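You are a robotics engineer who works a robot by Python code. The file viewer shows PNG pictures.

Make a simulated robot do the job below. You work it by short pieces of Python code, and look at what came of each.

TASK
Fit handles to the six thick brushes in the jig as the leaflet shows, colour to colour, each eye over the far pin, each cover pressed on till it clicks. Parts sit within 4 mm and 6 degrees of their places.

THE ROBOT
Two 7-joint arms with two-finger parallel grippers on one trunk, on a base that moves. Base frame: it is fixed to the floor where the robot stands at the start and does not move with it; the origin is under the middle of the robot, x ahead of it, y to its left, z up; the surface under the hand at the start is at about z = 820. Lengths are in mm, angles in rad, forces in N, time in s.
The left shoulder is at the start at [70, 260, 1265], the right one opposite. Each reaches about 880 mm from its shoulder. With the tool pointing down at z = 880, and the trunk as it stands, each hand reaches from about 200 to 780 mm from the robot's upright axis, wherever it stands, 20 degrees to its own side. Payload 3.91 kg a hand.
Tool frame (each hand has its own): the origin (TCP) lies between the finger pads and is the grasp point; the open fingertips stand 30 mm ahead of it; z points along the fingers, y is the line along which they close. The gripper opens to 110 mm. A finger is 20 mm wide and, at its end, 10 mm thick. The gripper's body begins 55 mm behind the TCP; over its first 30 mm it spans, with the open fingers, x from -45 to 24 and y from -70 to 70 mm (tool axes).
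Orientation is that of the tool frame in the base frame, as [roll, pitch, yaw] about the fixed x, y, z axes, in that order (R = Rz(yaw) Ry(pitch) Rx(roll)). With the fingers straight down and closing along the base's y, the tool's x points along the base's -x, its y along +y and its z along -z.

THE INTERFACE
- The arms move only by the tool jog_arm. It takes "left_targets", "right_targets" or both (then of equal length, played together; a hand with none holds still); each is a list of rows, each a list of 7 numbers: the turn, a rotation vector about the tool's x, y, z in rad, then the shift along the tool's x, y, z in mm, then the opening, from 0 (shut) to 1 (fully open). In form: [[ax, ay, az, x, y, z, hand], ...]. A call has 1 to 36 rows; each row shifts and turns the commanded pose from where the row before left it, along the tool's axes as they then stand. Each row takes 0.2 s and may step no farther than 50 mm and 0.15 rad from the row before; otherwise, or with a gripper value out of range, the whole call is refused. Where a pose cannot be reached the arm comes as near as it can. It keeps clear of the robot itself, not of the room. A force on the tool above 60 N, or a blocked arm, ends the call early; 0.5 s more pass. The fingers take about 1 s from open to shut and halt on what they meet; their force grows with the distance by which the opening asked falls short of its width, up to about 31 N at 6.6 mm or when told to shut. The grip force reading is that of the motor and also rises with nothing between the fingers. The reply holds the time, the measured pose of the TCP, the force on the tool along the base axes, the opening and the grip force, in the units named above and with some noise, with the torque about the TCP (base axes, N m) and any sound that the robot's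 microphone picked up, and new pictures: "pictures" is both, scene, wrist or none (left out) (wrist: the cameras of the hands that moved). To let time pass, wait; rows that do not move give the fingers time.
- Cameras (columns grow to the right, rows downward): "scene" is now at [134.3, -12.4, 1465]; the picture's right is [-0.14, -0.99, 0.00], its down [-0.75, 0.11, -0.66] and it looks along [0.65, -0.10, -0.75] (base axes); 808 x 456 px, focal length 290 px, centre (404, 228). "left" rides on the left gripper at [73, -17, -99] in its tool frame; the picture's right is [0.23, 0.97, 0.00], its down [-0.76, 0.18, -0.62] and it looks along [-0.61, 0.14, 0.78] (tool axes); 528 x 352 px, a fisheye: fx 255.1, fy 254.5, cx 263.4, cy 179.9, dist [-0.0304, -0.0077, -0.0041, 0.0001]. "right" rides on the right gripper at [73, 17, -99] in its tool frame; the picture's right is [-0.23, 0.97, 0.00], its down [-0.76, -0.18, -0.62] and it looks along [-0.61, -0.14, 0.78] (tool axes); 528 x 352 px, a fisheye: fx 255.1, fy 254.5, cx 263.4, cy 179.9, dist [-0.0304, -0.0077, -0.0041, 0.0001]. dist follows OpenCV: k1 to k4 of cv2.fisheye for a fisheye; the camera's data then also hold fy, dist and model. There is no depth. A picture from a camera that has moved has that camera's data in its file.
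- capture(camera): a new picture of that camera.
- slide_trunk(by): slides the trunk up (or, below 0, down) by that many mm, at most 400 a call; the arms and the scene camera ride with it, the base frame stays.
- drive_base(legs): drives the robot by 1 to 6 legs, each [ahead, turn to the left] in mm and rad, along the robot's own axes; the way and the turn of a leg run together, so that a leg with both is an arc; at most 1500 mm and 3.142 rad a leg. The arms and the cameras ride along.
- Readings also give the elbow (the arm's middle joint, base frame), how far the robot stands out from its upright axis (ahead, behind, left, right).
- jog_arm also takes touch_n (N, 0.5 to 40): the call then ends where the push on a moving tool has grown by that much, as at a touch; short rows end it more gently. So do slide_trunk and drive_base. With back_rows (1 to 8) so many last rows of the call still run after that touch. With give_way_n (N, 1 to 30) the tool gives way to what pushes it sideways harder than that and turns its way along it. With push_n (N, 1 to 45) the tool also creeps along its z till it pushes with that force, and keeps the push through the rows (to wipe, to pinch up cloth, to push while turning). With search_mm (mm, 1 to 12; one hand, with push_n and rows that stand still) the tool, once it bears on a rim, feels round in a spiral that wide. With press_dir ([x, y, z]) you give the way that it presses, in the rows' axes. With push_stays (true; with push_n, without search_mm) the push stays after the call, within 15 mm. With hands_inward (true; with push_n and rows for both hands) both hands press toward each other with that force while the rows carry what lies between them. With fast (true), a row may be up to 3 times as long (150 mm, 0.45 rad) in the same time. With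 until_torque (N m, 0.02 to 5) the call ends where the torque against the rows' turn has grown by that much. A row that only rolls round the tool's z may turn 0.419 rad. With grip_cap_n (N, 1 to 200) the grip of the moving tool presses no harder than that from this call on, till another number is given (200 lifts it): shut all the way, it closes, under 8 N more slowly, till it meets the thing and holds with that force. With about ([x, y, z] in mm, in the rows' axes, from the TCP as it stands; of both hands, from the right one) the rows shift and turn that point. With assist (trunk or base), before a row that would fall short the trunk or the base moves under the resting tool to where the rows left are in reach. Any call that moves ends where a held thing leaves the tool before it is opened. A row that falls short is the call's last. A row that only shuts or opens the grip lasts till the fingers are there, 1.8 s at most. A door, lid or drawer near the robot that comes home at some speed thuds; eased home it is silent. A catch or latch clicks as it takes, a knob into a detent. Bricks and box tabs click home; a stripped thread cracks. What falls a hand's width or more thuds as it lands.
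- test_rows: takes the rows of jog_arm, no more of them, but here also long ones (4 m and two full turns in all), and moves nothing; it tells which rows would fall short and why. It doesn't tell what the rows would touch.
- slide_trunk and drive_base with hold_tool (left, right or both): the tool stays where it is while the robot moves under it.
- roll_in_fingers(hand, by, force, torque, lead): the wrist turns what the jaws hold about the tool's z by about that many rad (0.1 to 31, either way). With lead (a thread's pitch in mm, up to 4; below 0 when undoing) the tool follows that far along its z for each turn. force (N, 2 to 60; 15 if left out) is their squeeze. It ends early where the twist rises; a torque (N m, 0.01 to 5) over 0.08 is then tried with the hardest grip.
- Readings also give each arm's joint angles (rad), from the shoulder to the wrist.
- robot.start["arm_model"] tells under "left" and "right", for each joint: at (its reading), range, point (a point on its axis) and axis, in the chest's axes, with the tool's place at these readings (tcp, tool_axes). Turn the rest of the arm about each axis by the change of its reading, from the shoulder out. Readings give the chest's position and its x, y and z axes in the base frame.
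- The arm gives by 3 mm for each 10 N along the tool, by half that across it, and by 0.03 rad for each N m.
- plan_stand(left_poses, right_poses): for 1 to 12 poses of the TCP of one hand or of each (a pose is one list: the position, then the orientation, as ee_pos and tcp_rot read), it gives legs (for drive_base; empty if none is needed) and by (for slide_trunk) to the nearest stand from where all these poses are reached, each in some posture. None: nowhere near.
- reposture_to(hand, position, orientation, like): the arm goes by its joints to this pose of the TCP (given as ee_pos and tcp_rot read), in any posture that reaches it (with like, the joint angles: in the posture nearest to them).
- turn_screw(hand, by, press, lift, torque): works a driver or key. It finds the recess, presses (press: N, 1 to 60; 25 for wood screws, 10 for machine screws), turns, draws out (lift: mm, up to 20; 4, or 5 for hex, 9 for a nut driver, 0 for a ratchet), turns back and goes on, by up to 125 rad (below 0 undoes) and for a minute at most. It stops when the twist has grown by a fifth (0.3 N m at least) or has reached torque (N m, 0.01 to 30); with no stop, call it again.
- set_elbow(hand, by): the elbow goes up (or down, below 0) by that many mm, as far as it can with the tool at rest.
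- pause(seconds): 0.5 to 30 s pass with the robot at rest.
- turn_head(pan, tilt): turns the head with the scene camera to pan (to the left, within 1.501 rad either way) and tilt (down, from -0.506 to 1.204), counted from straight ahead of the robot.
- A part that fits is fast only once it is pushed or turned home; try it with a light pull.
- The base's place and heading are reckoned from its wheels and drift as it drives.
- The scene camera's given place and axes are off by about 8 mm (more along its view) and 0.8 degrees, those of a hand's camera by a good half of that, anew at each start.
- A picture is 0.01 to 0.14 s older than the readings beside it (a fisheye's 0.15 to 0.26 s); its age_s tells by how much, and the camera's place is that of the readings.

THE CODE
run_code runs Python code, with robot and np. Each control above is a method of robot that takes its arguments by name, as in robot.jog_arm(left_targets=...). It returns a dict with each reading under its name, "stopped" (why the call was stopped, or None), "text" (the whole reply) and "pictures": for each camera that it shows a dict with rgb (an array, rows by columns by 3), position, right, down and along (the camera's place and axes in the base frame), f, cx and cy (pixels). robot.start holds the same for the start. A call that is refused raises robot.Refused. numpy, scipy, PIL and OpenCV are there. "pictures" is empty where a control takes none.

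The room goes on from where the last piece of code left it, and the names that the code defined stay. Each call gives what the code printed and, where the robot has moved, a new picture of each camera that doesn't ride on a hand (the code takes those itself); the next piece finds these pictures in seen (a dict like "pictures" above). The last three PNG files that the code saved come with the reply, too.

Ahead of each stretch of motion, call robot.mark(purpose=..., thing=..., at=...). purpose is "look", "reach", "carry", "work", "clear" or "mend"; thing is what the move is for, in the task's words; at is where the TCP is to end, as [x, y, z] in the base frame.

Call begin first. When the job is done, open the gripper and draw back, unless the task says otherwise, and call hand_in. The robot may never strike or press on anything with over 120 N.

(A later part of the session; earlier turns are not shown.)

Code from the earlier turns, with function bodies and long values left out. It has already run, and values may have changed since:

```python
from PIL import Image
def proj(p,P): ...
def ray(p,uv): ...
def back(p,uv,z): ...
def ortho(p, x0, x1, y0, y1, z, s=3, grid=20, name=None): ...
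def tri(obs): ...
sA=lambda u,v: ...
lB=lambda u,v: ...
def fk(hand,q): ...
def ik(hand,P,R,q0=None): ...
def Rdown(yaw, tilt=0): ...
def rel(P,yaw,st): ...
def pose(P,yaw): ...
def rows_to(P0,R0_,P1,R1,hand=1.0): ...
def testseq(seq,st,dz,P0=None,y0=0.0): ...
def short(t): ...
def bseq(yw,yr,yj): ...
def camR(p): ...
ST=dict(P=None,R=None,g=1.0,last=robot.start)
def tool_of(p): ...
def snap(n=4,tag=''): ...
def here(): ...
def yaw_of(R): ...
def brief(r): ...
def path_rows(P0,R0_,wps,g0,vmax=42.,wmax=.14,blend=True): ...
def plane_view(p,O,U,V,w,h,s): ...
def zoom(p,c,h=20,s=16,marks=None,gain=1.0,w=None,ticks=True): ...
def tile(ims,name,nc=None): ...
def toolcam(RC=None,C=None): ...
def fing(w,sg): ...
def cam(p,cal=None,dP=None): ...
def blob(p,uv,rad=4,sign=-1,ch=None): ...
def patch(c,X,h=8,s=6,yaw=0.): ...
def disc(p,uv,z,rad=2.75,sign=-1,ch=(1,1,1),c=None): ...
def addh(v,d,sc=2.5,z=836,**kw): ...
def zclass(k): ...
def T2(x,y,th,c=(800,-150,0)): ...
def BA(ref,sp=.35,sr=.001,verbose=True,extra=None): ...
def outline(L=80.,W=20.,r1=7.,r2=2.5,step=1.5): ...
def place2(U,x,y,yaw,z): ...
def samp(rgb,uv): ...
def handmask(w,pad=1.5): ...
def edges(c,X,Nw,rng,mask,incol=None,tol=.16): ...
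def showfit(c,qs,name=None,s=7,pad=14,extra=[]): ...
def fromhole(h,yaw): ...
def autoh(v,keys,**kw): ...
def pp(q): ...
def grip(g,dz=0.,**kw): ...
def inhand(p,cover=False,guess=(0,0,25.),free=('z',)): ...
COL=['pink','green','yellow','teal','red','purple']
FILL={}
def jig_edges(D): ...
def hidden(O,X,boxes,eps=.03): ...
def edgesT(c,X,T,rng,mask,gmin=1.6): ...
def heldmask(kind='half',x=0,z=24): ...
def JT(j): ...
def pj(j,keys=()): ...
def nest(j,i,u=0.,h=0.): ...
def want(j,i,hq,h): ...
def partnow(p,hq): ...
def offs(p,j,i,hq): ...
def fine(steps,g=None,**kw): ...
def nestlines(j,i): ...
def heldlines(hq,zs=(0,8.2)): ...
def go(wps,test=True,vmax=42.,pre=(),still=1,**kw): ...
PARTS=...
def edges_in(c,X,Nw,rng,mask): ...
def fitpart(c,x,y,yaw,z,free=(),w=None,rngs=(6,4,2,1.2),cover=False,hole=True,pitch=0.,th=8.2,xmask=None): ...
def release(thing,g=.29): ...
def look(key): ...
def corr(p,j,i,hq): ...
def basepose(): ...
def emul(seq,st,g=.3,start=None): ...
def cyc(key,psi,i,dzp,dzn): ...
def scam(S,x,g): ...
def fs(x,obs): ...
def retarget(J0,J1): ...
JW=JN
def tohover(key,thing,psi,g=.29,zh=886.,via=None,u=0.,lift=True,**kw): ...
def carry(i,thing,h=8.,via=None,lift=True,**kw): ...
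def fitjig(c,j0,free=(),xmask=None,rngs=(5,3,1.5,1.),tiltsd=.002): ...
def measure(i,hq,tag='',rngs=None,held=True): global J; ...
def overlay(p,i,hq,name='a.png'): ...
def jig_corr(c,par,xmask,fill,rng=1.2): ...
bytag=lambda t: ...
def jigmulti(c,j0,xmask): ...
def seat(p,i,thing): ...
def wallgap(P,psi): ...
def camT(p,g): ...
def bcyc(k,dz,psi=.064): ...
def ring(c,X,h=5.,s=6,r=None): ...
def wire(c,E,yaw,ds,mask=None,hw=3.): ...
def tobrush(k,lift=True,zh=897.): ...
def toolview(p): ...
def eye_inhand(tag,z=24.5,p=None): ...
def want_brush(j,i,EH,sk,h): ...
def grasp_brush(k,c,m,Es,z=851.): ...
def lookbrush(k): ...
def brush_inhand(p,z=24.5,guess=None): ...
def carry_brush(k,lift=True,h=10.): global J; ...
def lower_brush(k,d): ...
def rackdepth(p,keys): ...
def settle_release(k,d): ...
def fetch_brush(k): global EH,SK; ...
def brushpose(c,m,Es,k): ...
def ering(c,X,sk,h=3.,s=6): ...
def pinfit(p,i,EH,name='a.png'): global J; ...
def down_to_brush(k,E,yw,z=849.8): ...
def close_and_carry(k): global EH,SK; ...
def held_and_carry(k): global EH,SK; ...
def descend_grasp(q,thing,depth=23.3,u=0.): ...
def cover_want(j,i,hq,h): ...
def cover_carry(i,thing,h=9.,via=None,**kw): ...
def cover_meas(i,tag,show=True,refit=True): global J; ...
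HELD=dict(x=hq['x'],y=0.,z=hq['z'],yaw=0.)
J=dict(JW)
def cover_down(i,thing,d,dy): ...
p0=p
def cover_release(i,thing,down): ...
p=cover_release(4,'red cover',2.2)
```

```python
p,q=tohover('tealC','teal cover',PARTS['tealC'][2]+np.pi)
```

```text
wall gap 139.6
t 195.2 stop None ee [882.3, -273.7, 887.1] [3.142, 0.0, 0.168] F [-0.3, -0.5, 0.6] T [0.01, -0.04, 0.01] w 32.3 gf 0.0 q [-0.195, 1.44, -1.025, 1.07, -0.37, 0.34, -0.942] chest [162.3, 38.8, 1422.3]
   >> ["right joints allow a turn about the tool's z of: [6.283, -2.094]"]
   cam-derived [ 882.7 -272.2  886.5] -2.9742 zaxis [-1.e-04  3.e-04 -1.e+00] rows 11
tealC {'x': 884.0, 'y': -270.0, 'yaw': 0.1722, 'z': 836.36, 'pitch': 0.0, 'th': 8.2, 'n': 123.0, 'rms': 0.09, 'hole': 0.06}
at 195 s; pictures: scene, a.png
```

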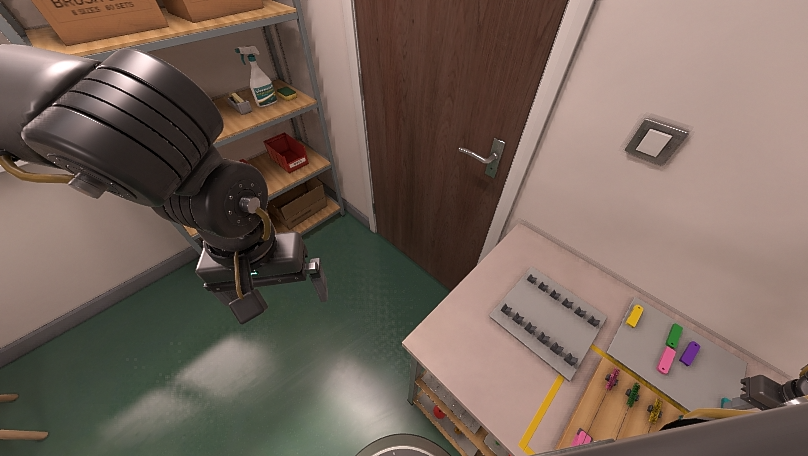

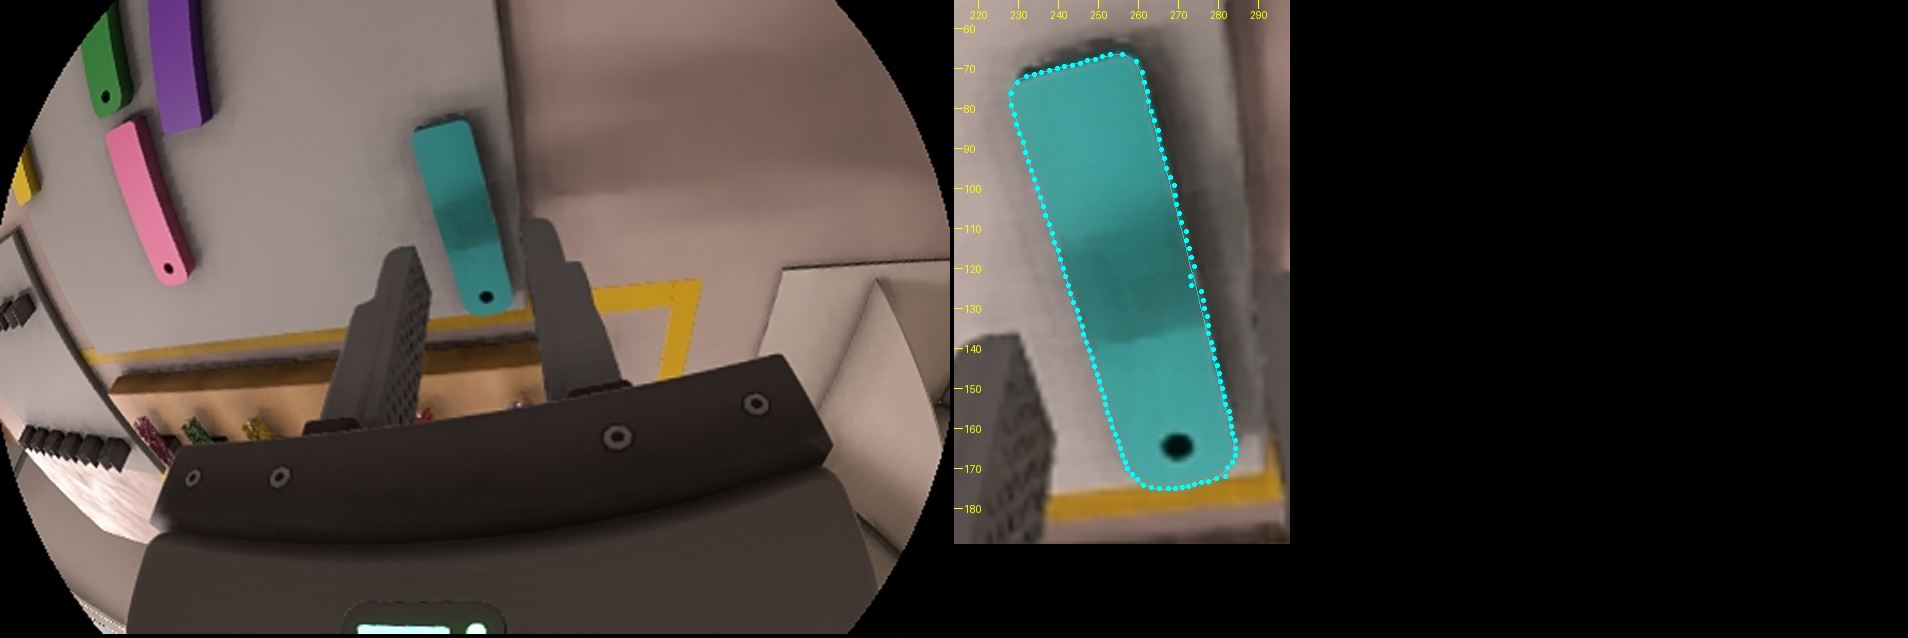

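```python
def upd(p,keys):
    c=cam(p)
    for k in keys:
        x,y,yw=PARTS[k]; f_=fitpart(c,x,y,yw,837.3,rngs=(6,4,2,1.2)); print(k,np.round(PARTS[k],3),pp(f_))
        if f_['n']>60 and f_['rms']<.35 and np.hypot(f_['x']-x,f_['y']-y)<7: PARTS[k]=(f_['x'],f_['y'],f_['yaw'])
def cover_fetch(k,q,u=-1.5,via=None):
    global HELD,J
    i=COL.index(k); thing=k+' cover'
    p,hq,c=descend_grasp(q,thing,depth=23.8,u=u)
    assert 18<p['w']<20.5 and hq['rms']<.35 and abs(hq['y'])<.6 and abs(hq['yaw'])<.015 and 21.5<-hq['z']<26.5
    HELD=dict(x=hq['x'],y=0.,z=hq['z'],yaw=0.); del PARTS[k+'C']
    r=cover_carry(i,thing,h=9.3,via=via); assert r and not r['stopped']
    J=dict(JW); p,d,dy,h2=cover_meas(i,thing+' over half'); return p,d,dy,h2
del PARTS['redC']
upd(p,['pinkC'])
p,d,dy,h2=cover_fetch('teal',q)
```

```text
pinkC [ 9.14630e+02 -1.32878e+02  3.30000e-02] {'x': 912.65, 'y': -133.47, 'yaw': 0.0358, 'z': 837.3, 'pitch': 0.0, 'th': 8.2, 'n': 123.0, 'rms': 0.08, 'hole': 0.07}
t 196.9 stop None ee [880.6, -271.3, 860.5] [-3.141, 0.001, 0.18] F [0.1, 0.0, -0.6] T [-0.03, 0.02, -0.04] w 19.2 gf 30.9 q [-0.131, 1.353, -1.035, 0.958, -0.419, 0.349, -1.021] chest [162.8, 38.6, 1422.3]
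   >> ["right joints allow a turn about the tool's z of: [6.283, -2.269]"]
in hand {'x': 1.5, 'y': 0.04, 'yaw': -0.0035, 'z': -24.05, 'pitch': 0.0, 'th': 8.3, 'n': 71.0, 'rms': 0.07, 'hole': 0.03}
wall gap 139.9
t 199.5 stop None ee [565.5, -210.0, 888.0] [3.137, -0.003, 0.062] F [0.2, -0.6, -0.5] T [0.01, 0.01, -0.02] w 19.2 gf 31.0 q [-0.518, 1.422, -1.248, 2.068, 0.243, -0.62, -0.822] chest [163.3, 38.5, 1421.9]
   >> ["right joints allow a turn about the tool's z of: [3.84, -2.094]"]
   cam-derived [ 566.9 -209.6  887.6] -3.0815 zaxis [ 0.0023 -0.0045 -1.    ] rows 11
held {'x': 1.47, 'y': 0.1, 'yaw': -0.0001, 'z': -24.31, 'pitch': 0.0, 'th': 8.3, 'n': 71.0, 'rms': 0.19, 'hole': 0.17}
{'x': 569.06, 'y': -186.25, 'z': 839.65, 'yaw': 0.0642, 'rx': -0.0004, 'ry': -0.0006, 'n': 155.0, 'rms': 0.19, 'inl': 129.0} cover-half [-1.68  0.41  7.47] -0.0025
at 199 s; pictures: scene, a.png
```

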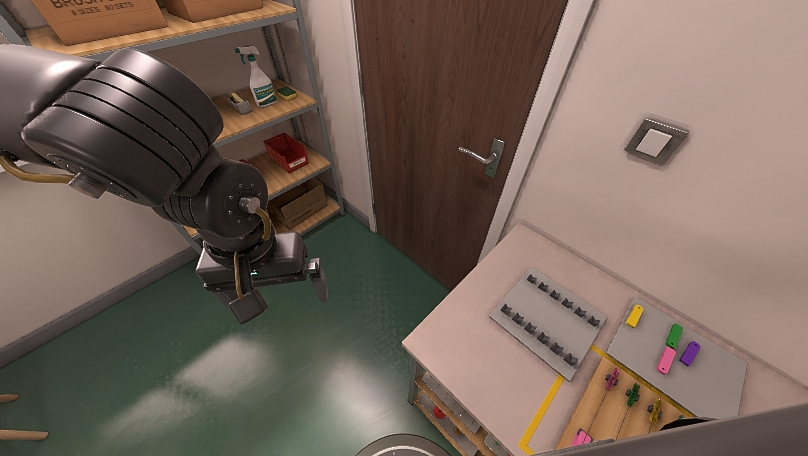

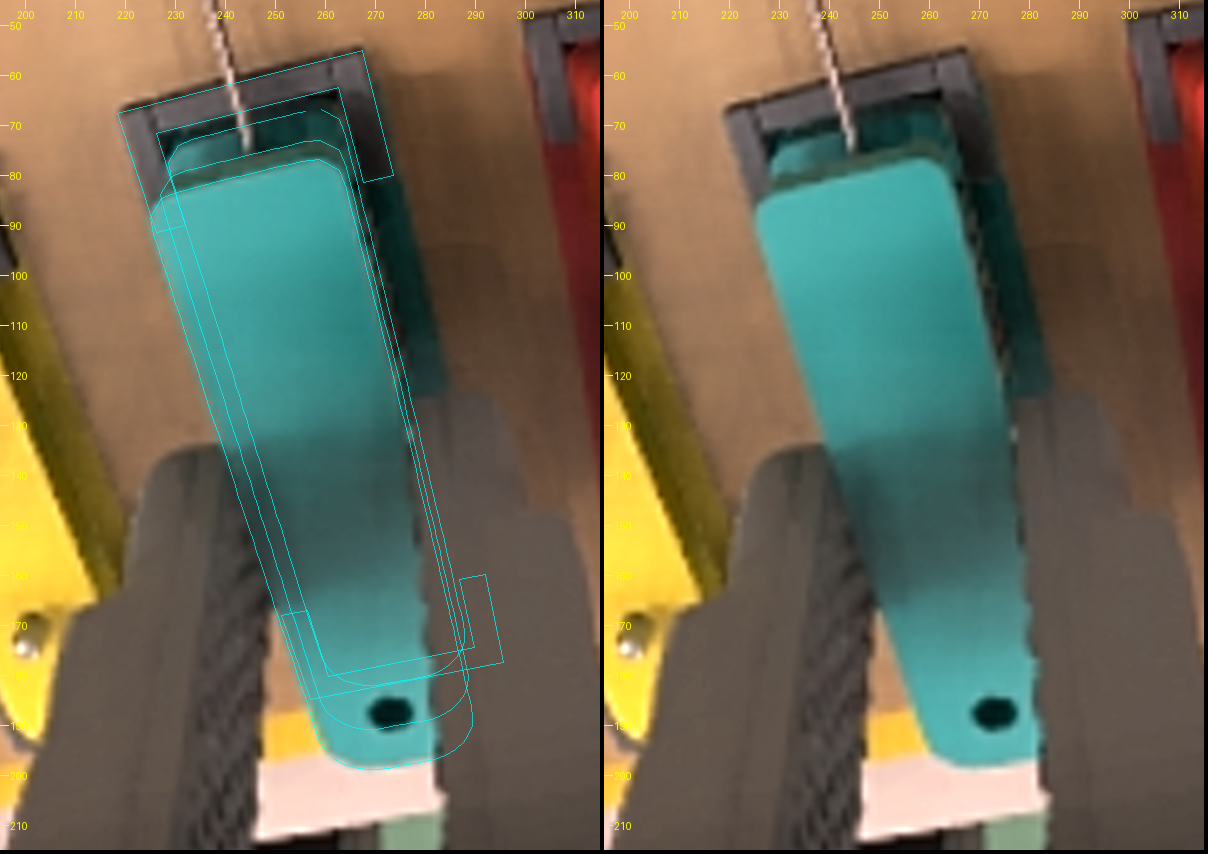

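```python
def cover_down(i,thing,d,dy,tn=10):
    R,t=JT(J); w=-(R@np.array([d[0],d[1],0])); h=float(d[2])
    robot.mark(purpose='work',thing=thing,at=(here()[0]+[w[0],w[1],-h+.9]).tolist())
    d1=max(0,h-7.5); d2=(h+4.5-d1)/5
    r=fine([(w[0]*.9,w[1]*.9,-d1,-dy*.7)]+[(0,0,-d2,0)]*5,touch_n=tn)
    return cover_meas(i,thing+' pressed on')+('snap' in r['text'] or 'click' in r['text'],)
p,d,dy,h2,snapd=cover_down(3,'teal cover',d,dy); print(snapd)
```

```text
t 201.2 stop stopped in row 6 (right hand): the force on the tool changed by as much as was asked; the commanded pose now lies on the row's line, as far along as the tool got ee [567.8, -211.5, 881.5] [3.137, -0.001, 0.062] F [-0.3, 0.5, 1.2] T [0.03, 0.02, 0.03] w 19.2 gf 31.0 q [-0.513, 1.41, -1.243, 2.046, 0.227, -0.607, -0.817] chest [163.0, 38.2, 1421.8]
   >> ["right joints allow a turn about the tool's z of: [3.84, -2.094]", 'heard: snap', "stopped in row 6 (right hand): the force on the tool changed by as much as was asked; the commanded pose now lies on the row's line, as far along as the tool got"]
held {'x': 1.51, 'y': 0.11, 'yaw': -0.0003, 'z': -24.25, 'pitch': 0.0, 'th': 8.3, 'n': 66.0, 'rms': 0.14, 'hole': 0.11}
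{'x': 567.9, 'y': -186.92, 'z': 839.55, 'yaw': 0.0642, 'rx': 0.0011, 'ry': -0.0003, 'n': 151.0, 'rms': 0.22, 'inl': 123.0} cover-half [-0.07 -0.13  1.14] -0.0027
True
at 201 s; pictures: scene, a.png
```

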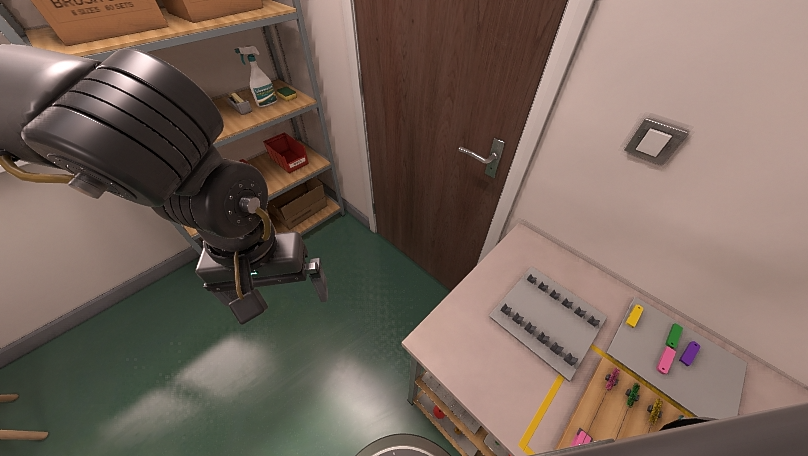

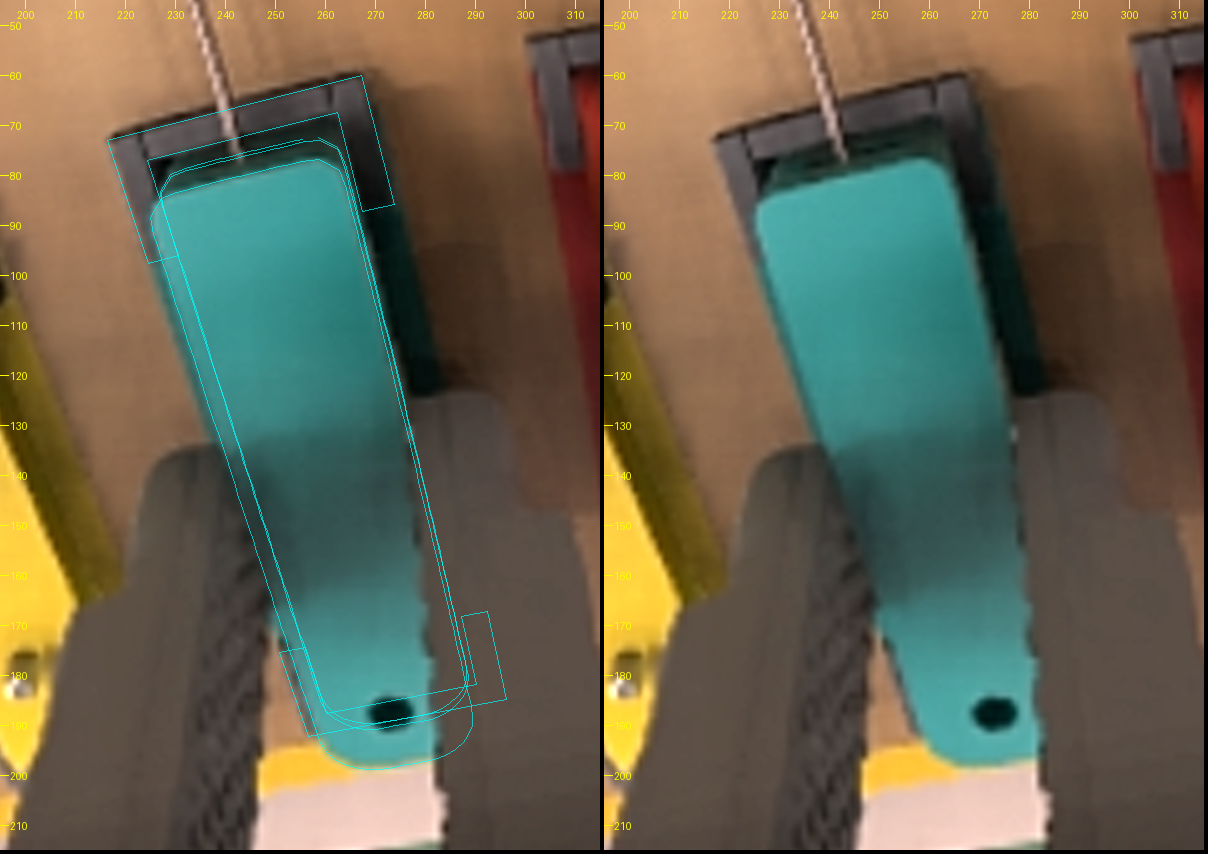

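```python
def cover_pull(i,thing,p0,d0):
    up=float(np.clip(3.1-d0[2],1.2,2.3))
    robot.mark(purpose='work',thing=thing,at=(here()[0]+[0,0,up]).tolist())
    fine([(0,0,up,0),(0,0,0,0)])
    p,d,dy,h2=cover_meas(i,thing+' pulled',show=False)
    g=150/np.percentile(p['rgb'][70:84,232:262].max(2),50)
    tile([zoom(p0,(245,78),24,13,[],min(g,3)),zoom(p,(245,78),24,13,[],min(g,3))],'b.png',2); return p,d
p,d=cover_pull(3,'teal cover',p,d)
```

```text
t 201.7 stop None ee [567.9, -212.1, 883.1] [3.137, -0.003, 0.062] F [-0.5, 0.4, 0.1] T [-0.02, 0.01, 0.0] w 19.2 gf 30.7 q [-0.515, 1.414, -1.244, 2.051, 0.232, -0.611, -0.817] chest [163.2, 38.1, 1421.9]
   >> ["right joints allow a turn about the tool's z of: [3.84, -2.094]"]
held {'x': 1.49, 'y': 0.1, 'yaw': -0.0001, 'z': -24.3, 'pitch': 0.0, 'th': 8.3, 'n': 67.0, 'rms': 0.17, 'hole': 0.16}
{'x': 569.63, 'y': -187.2, 'z': 839.85, 'yaw': 0.0659, 'rx': 0.0014, 'ry': -0.0009, 'n': 150.0, 'rms': 0.21, 'inl': 124.0} cover-half [ 0.15 -0.03  1.78] -0.003
at 202 s; pictures: scene, b.png
```

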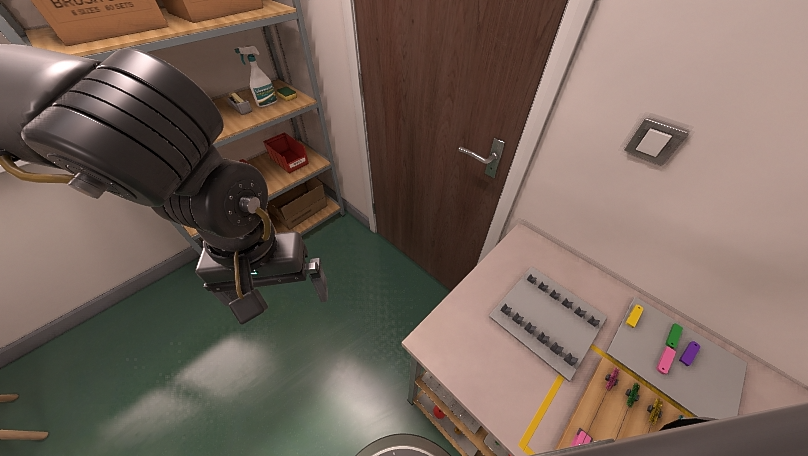

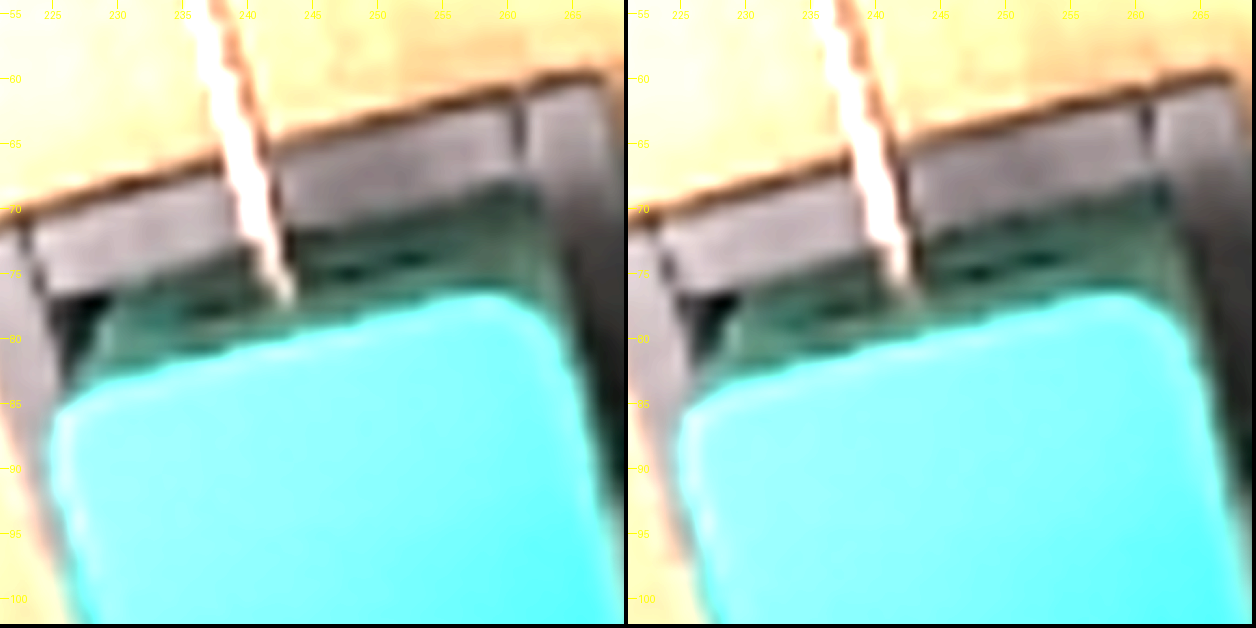

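```python
p=cover_release(3,'teal cover',1.3)
Image.open('a.png').save('b.png')
p,q=tohover('pinkC','pink cover',PARTS['pinkC'][2]+np.pi)
upd(p,['greenC','purpleC','yellowC'])
```

```text
t 202.6 stop None ee [567.5, -211.9, 882.4] [3.137, -0.003, 0.062] F [-0.1, 0.3, -0.3] T [0.01, -0.03, 0.0] w 32.4 gf 0.1 q [-0.513, 1.41, -1.243, 2.046, 0.227, -0.609, -0.817] chest [162.8, 38.4, 1421.9]
   >> ["right joints allow a turn about the tool's z of: [3.84, -2.094]"]
cover top in nest frame [ 0.1  -0.37 17.51] -0.006 101 0.19
wall gap 102.9
t 205.4 stop None ee [910.0, -131.5, 886.9] [-3.141, 0.002, 0.036] F [0.3, -0.4, -0.4] T [-0.01, -0.01, 0.0] w 32.4 gf 0.0 q [0.166, 1.288, -0.817, 1.04, -0.88, 0.058, -0.977] chest [161.9, 39.2, 1422.2]
   >> ["right joints allow a turn about the tool's z of: [6.283, -2.269]"]
   cam-derived [ 912.  -132.7  886.5] -3.108 zaxis [-2.5e-03 -1.0e-04 -1.0e+00] rows 12
pinkC {'x': 911.53, 'y': -135.35, 'yaw': 0.0313, 'z': 837.62, 'pitch': 0.0, 'th': 8.2, 'n': 123.0, 'rms': 0.11, 'hole': 0.05}
greenC [ 9.97351e+02 -1.26277e+02  6.10000e-02] {'x': 998.22, 'y': -128.49, 'yaw': 0.0636, 'z': 837.3, 'pitch': 0.0, 'th': 8.2, 'n': 60.0, 'rms': 0.08, 'hole': 0.06}
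purpleC [ 979.2   -169.6      3.081] {'x': 978.73, 'y': -171.75, 'yaw': 3.0742, 'z': 837.3, 'pitch': 0.0, 'th': 8.2, 'n': 75.0, 'rms': 0.22, 'hole': -1.0}
yellowC [979.038 -32.058  -3.093] {'x': 979.54, 'y': -33.59, 'yaw': -3.091, 'z': 837.3, 'pitch': 0.0, 'th': 8.2, 'n': 123.0, 'rms': 0.16, 'hole': 0.13}
at 205 s; pictures: scene, b.png, a.png
```

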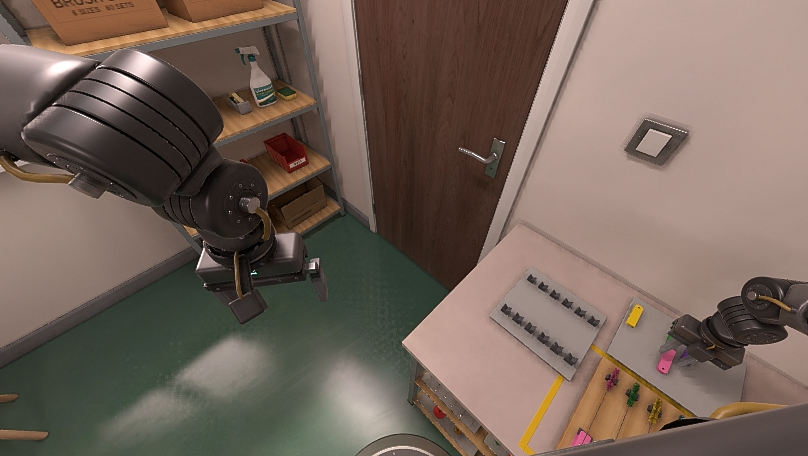

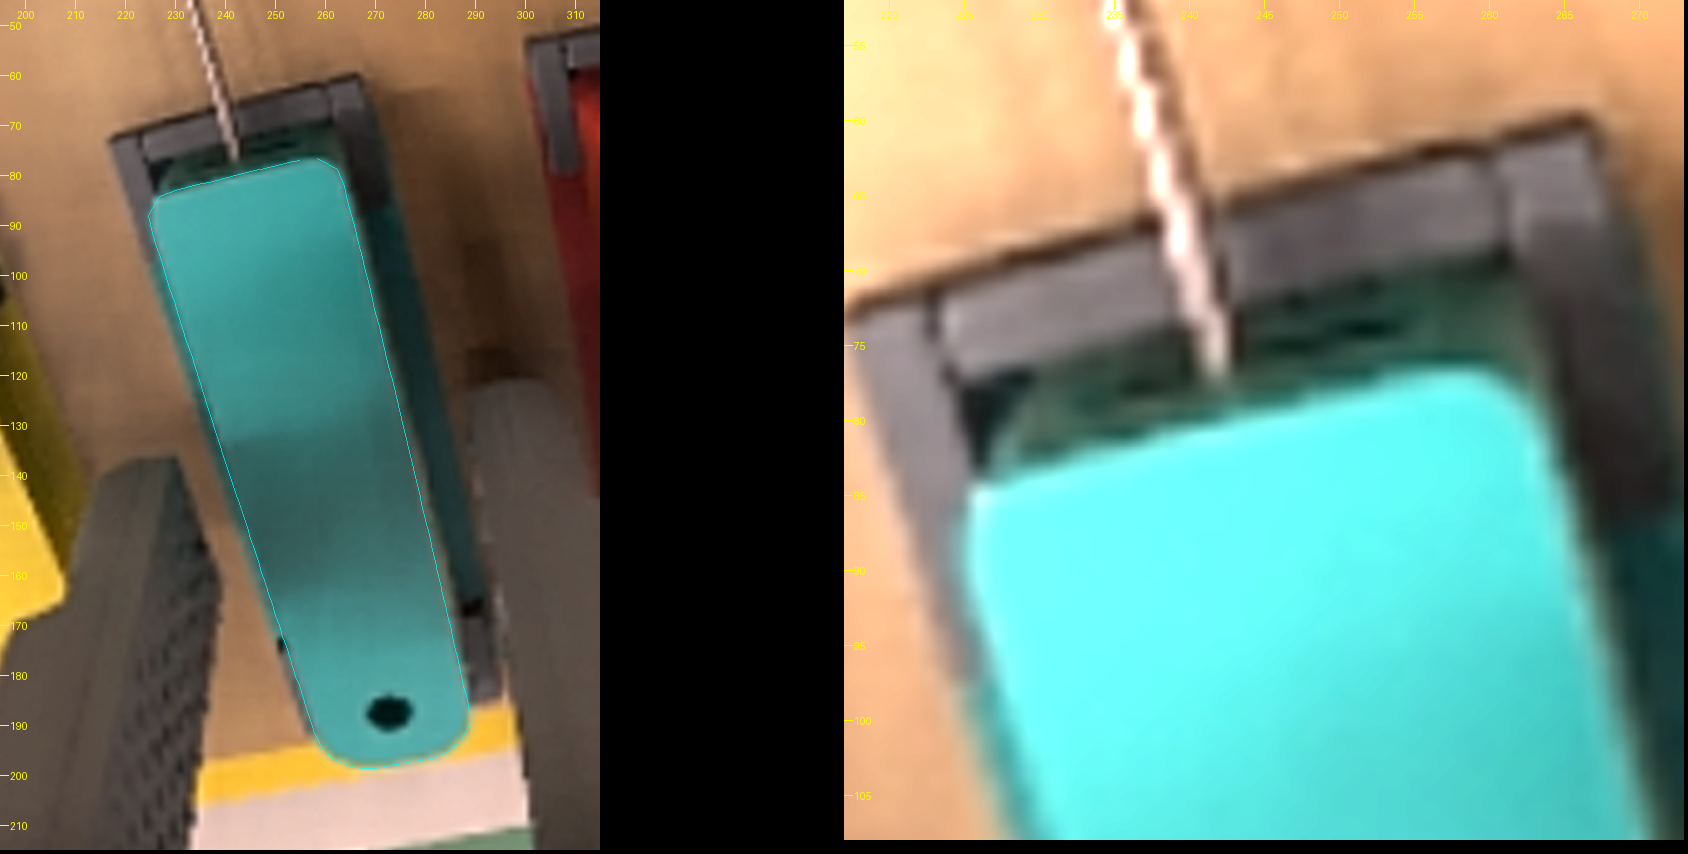

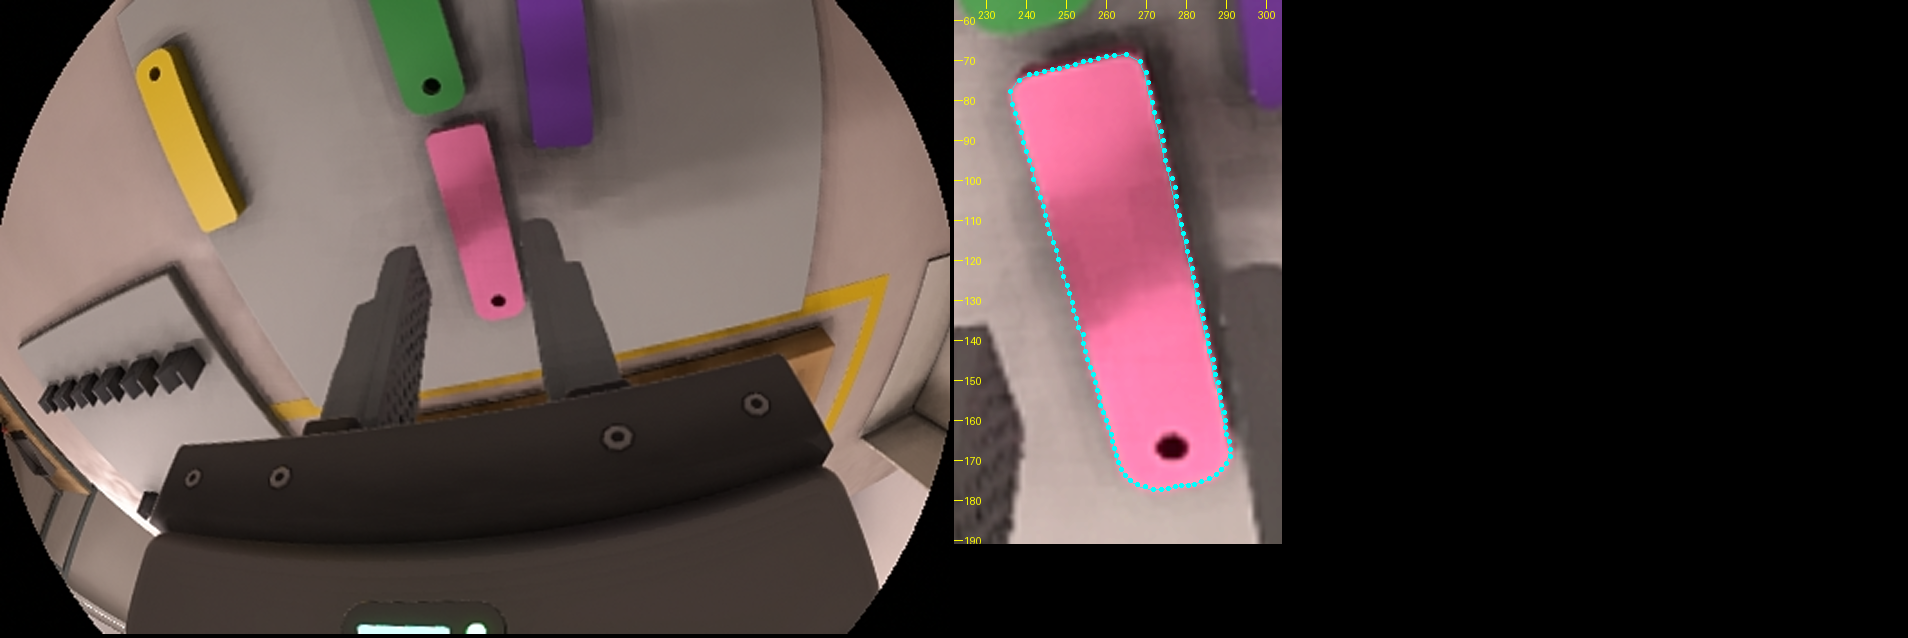

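```python
def cover_fetch(k,q,u=-1.5,via=None):
    global HELD,J
    i=COL.index(k); thing=k+' cover'
    p,hq,c=descend_grasp(q,thing,depth=23.8,u=u)
    assert 18<p['w']<20.5 and hq['rms']<.35 and abs(hq['y'])<.6 and abs(hq['yaw'])<.015 and 21.5<-hq['z']<26.5
    HELD=dict(x=hq['x'],y=0.,z=hq['z'],yaw=0.); del PARTS[k+'C']
    r=cover_carry(i,thing,h=10.2,via=via); assert r and not r['stopped']
    J=dict(JW); p,d,dy,h2=cover_meas(i,thing+' over half'); return p,d,dy,h2
JW=dict(JW,x=568.6,y=-186.5,z=839.5,yaw=.064)
p,d,dy,h2=cover_fetch('pink',q)
```

```text
t 207.1 stop None ee [909.4, -136.0, 860.7] [-3.141, 0.002, 0.036] F [-0.1, 0.0, -0.2] T [0.03, 0.02, -0.03] w 18.8 gf 31.2 q [0.187, 1.225, -0.843, 0.941, -0.859, 0.066, -1.031] chest [162.4, 39.4, 1422.2]
   >> ["right joints allow a turn about the tool's z of: [6.283, -2.269]"]
in hand {'x': 1.24, 'y': 0.09, 'yaw': -0.0017, 'z': -23.79, 'pitch': 0.0, 'th': 8.3, 'n': 68.0, 'rms': 0.11, 'hole': 0.07}
wall gap 105.5
t 209.9 stop None ee [560.2, -70.8, 888.1] [-3.139, -0.006, 0.059] F [0.7, -0.7, 0.2] T [-0.01, 0.0, 0.03] w 18.8 gf 30.8 q [-0.264, 1.239, -0.932, 2.199, -0.553, -0.894, -0.389] chest [163.3, 38.8, 1422.1]
   >> ["right joints allow a turn about the tool's z of: [3.316, -2.618]"]
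   cam-derived [561.4 -71.1 888.5] -3.0853 zaxis [ 6.e-03 -1.e-04 -1.e+00] rows 12
held {'x': 1.29, 'y': 0.11, 'yaw': -0.001, 'z': -23.96, 'pitch': 0.0, 'th': 8.3, 'n': 68.0, 'rms': 0.16, 'hole': 0.03}
{'x': 568.53, 'y': -187.63, 'z': 839.69, 'yaw': 0.0611, 'rx': 0.0004, 'ry': 0.0007, 'n': 156.0, 'rms': 0.33, 'inl': 115.0} cover-half [ 1.13 -1.09  8.54] -0.0017
at 210 s; pictures: scene, a.png
```

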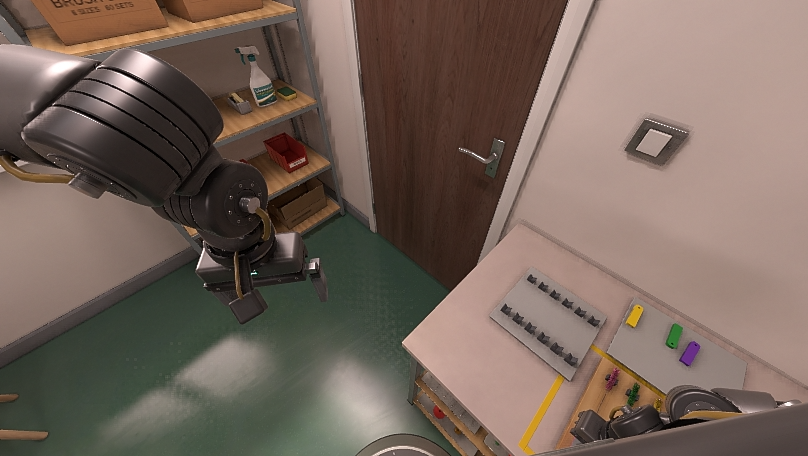

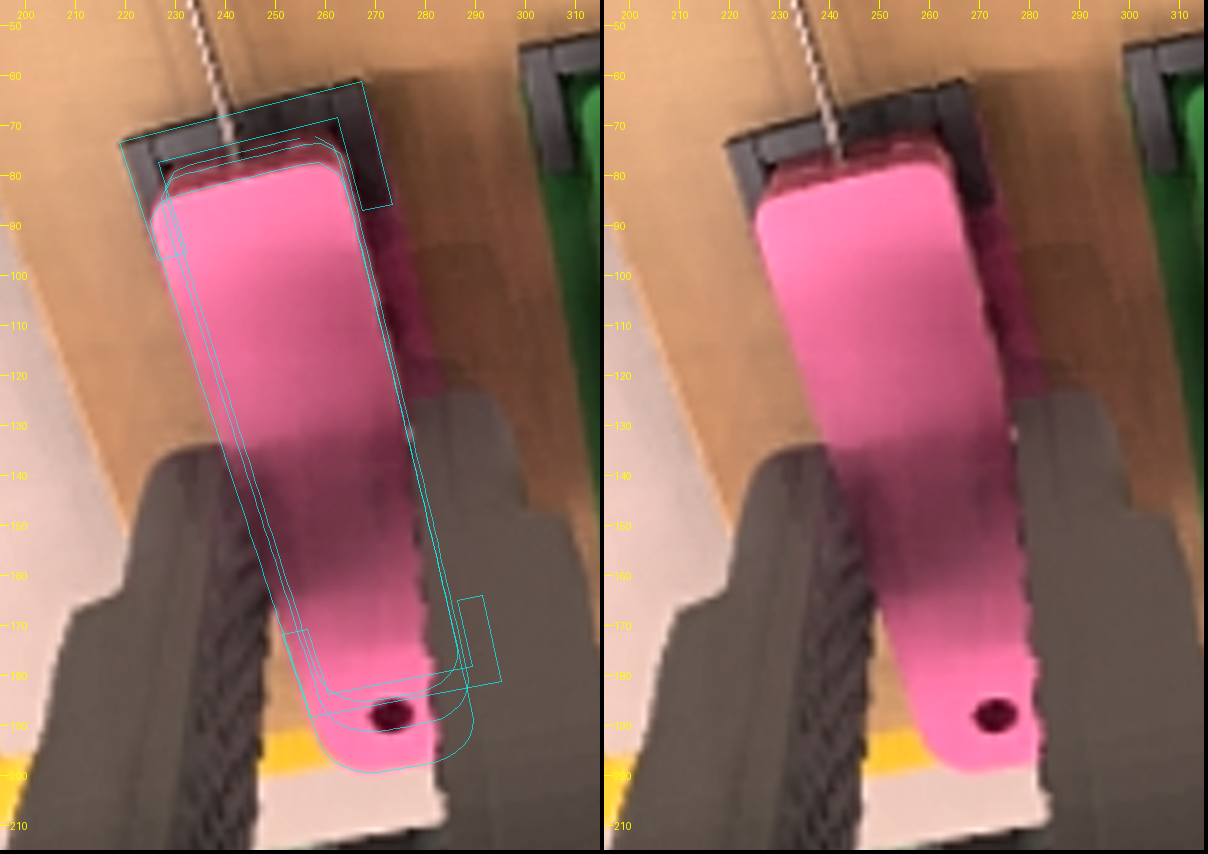

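```python
p,d,dy,h2,snapd=cover_down(0,'pink cover',d,dy); print(snapd)
```

```text
t 211.8 stop stopped in row 6 (right hand): the force on the tool changed by as much as was asked; the commanded pose now lies on the row's line, as far along as the tool got ee [558.4, -70.3, 880.5] [-3.139, 0.001, 0.067] F [1.0, -0.2, 3.3] T [0.02, 0.09, 0.04] w 18.8 gf 30.9 q [-0.262, 1.222, -0.934, 2.175, -0.55, -0.885, -0.414] chest [163.3, 38.6, 1422.0]
   >> ["right joints allow a turn about the tool's z of: [3.491, -2.618]", 'heard: snap', "stopped in row 6 (right hand): the force on the tool changed by as much as was asked; the commanded pose now lies on the row's line, as far along as the tool got"]
held {'x': 1.27, 'y': 0.1, 'yaw': 0.0008, 'z': -24.01, 'pitch': 0.0, 'th': 8.3, 'n': 64.0, 'rms': 0.13, 'hole': 0.1}
{'x': 567.91, 'y': -187.26, 'z': 838.53, 'yaw': 0.0606, 'rx': 0.0016, 'ry': -0.0015, 'n': 154.0, 'rms': 0.29, 'inl': 116.0} cover-half [-0.26  0.21  1.01] 0.0076
True
at 212 s; pictures: scene, a.png
```

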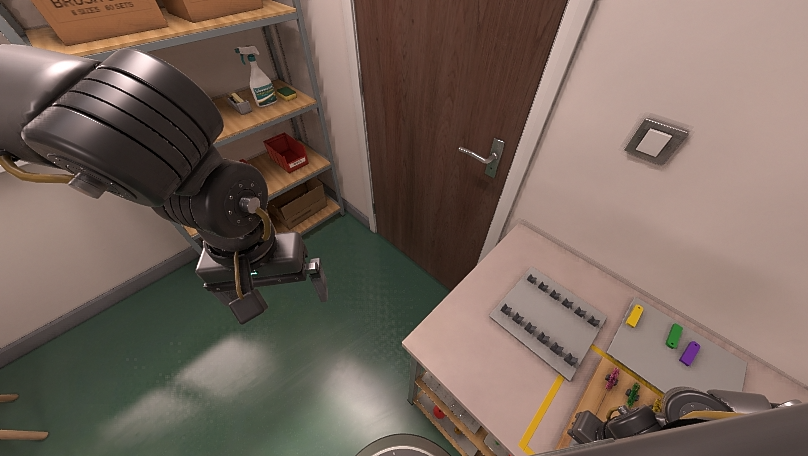

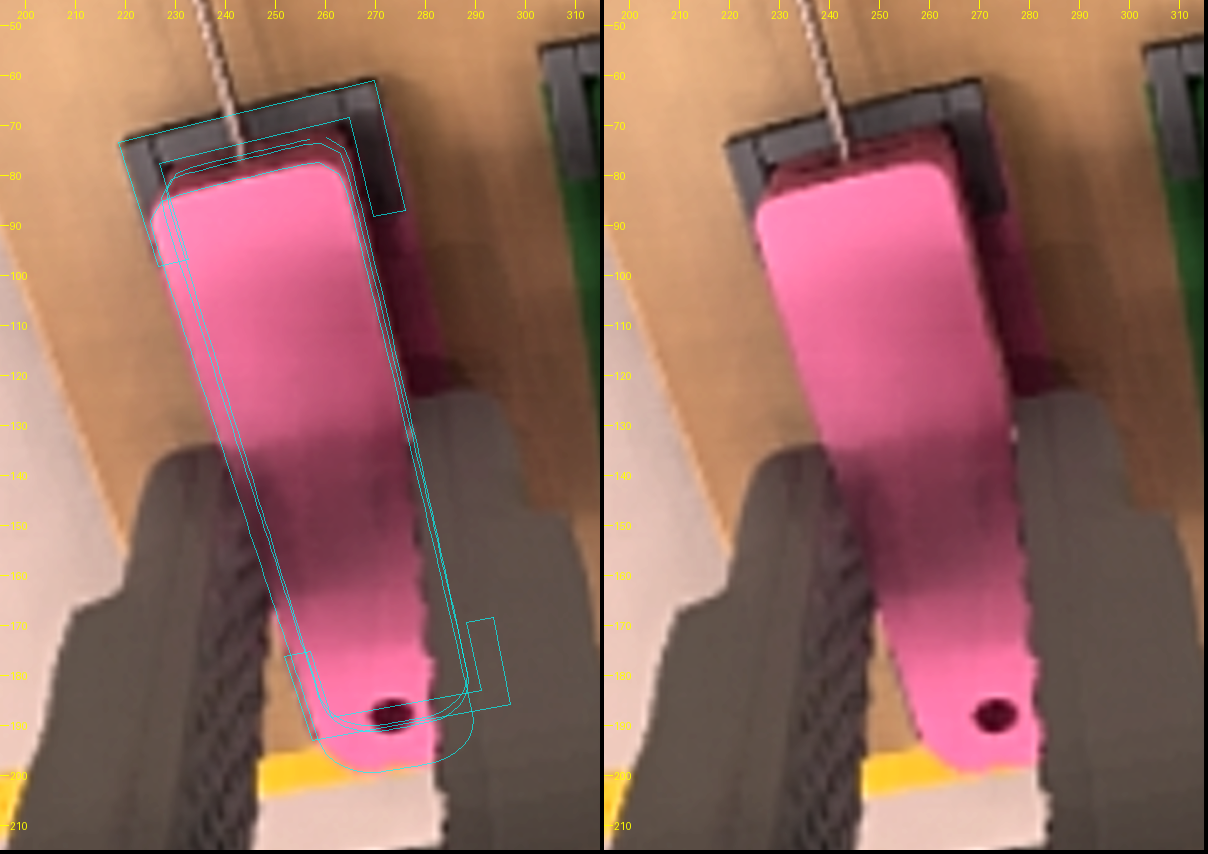

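```python
def cover_pull(i,thing,p0,d0):
    up=float(np.clip(3.3-d0[2],1.2,2.4))+.3*max(0,ST['last']['right_contact_force'][2])
    robot.mark(purpose='work',thing=thing,at=(here()[0]+[0,0,2]).tolist())
    fine([(0,0,up,0),(0,0,0,0)])
    p,d,dy,h2=cover_meas(i,thing+' pulled',show=False)
    g=150/np.percentile(p['rgb'][70:84,232:262].max(2),50)
    tile([zoom(p0,(245,78),24,13,[],min(g,3)),zoom(p,(245,78),24,13,[],min(g,3))],'b.png',2); return p,d
p,d=cover_pull(0,'pink cover',p,d)
x,y,yw=PARTS['greenC']
for u in (-1.5,-6,-10): print(u,wallgap(np.array([998.2+u,-128.5,860]),np.pi+.064))
```

```text
t 212.4 stop None ee [558.4, -69.3, 884.6] [3.14, -0.002, 0.067] F [1.5, -1.7, -0.5] T [-0.05, 0.0, -0.07] w 18.8 gf 30.6 q [-0.258, 1.225, -0.932, 2.185, -0.565, -0.892, -0.396] chest [163.1, 38.5, 1422.1]
   >> ["right joints allow a turn about the tool's z of: [3.491, -2.618]"]
held {'x': 1.27, 'y': 0.11, 'yaw': -0.0005, 'z': -24.0, 'pitch': 0.0, 'th': 8.3, 'n': 63.0, 'rms': 0.09, 'hole': 0.01}
{'x': 568.58, 'y': -187.51, 'z': 839.57, 'yaw': 0.0602, 'rx': 0.0013, 'ry': 0.0005, 'n': 163.0, 'rms': 0.35, 'inl': 110.0} cover-half [-0.98  0.35  4.06] 0.0089
-1.5 17.991075506115067
-6 22.491075506115067
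-10 26.491075506115067
at 212 s; pictures: scene, b.png
```

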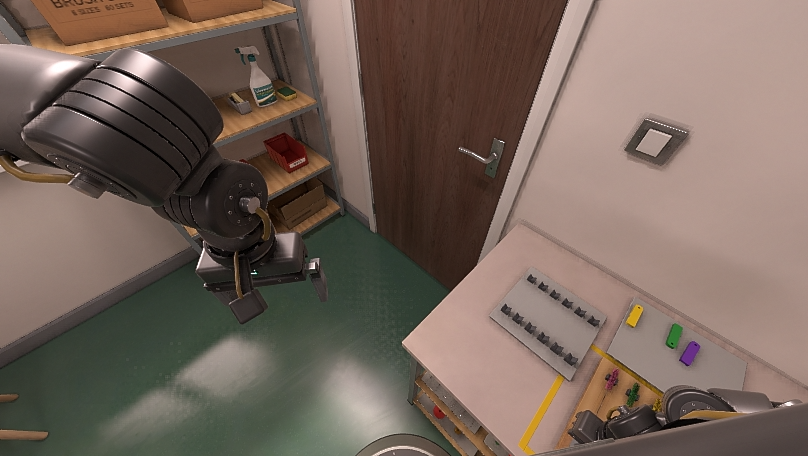

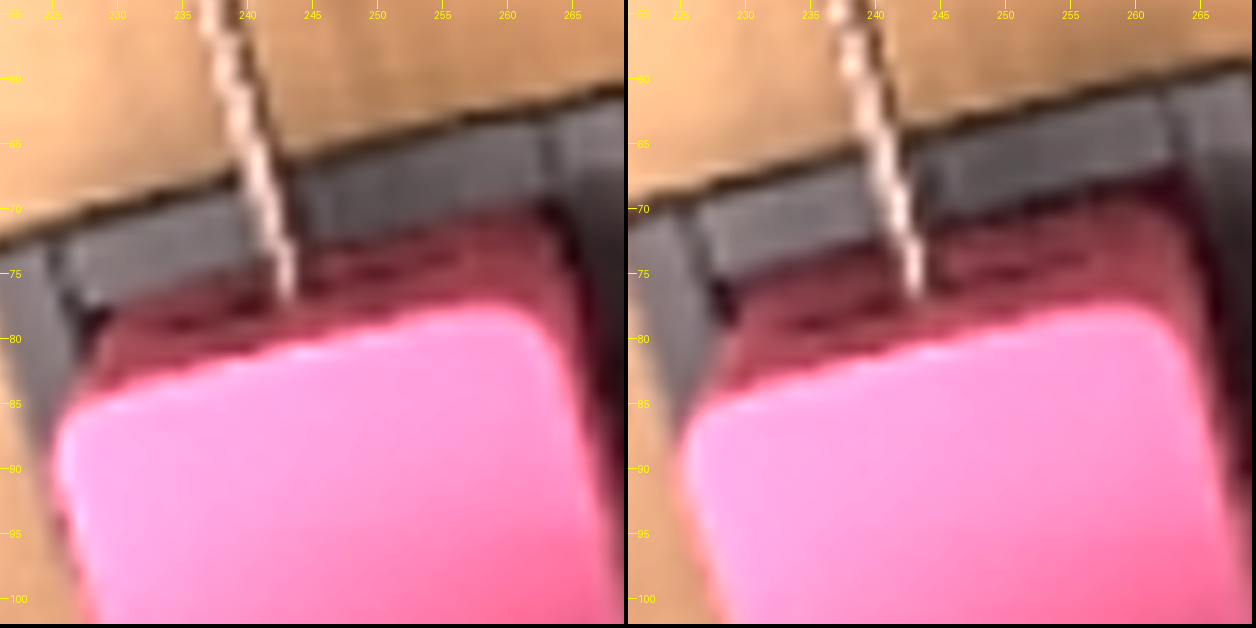

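```python
robot.mark(purpose='carry',thing='pink cover',at=(here()[0]+[.7,-.6,-3.2]).tolist())
fine([(.7,-.7,-1.4,-.003),(0,0,-1.9,0)])
p,d,dy,h2=cover_meas(0,'pink set down',show=False)
assert d[2]<2.0
p=cover_release(0,'pink cover',0)
```

```text
t 213.1 stop None ee [558.8, -70.4, 881.2] [-3.135, -0.006, 0.058] F [0.1, -1.0, 2.4] T [-0.05, 0.09, 0.01] w 18.8 gf 30.5 q [-0.271, 1.222, -0.932, 2.176, -0.531, -0.89, -0.421] chest [162.8, 38.5, 1422.2]
   >> ["right joints allow a turn about the tool's z of: [3.491, -2.618]"]
held {'x': 1.27, 'y': 0.08, 'yaw': 0.0008, 'z': -24.0, 'pitch': 0.0, 'th': 8.3, 'n': 64.0, 'rms': 0.13, 'hole': 0.1}
{'x': 568.62, 'y': -186.32, 'z': 838.71, 'yaw': 0.0617, 'rx': 0.001, 'ry': -0.0007, 'n': 165.0, 'rms': 0.3, 'inl': 117.0} cover-half [-0.11  0.09  2.13] -0.0007
Traceback (most recent call last):
  File "code133", line 4, in <module>
    assert d[2]<2.0
           ^^^^^^^^
AssertionError
at 213 s; pictures: scene
```

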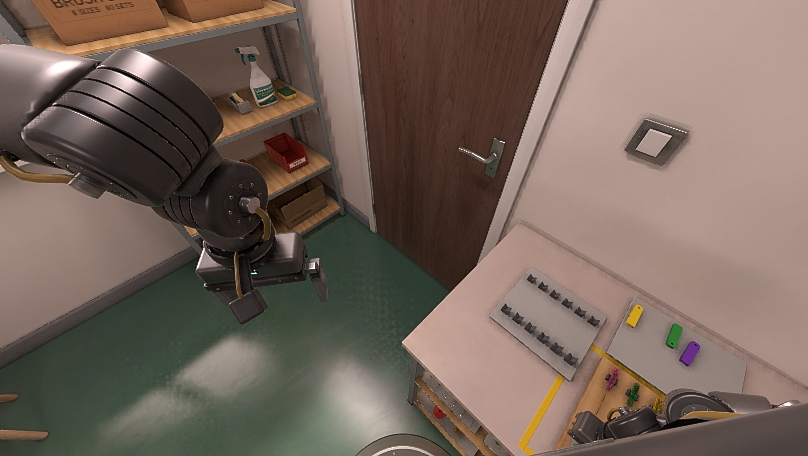

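```python
p=cover_release(0,'pink cover',0)
```

```text
t 213.8 stop None ee [557.9, -70.0, 880.9] [-3.139, -0.005, 0.059] F [-0.9, -0.4, -0.3] T [0.01, 0.03, 0.0] w 31.9 gf 0.1 q [-0.271, 1.222, -0.932, 2.175, -0.531, -0.888, -0.421] chest [163.1, 38.7, 1422.1]
   >> ["right joints allow a turn about the tool's z of: [3.491, -2.618]"]
cover top in nest frame [ 0.61  0.84 18.64] -0.0014 111 0.19
at 214 s; pictures: scene, a.png
```

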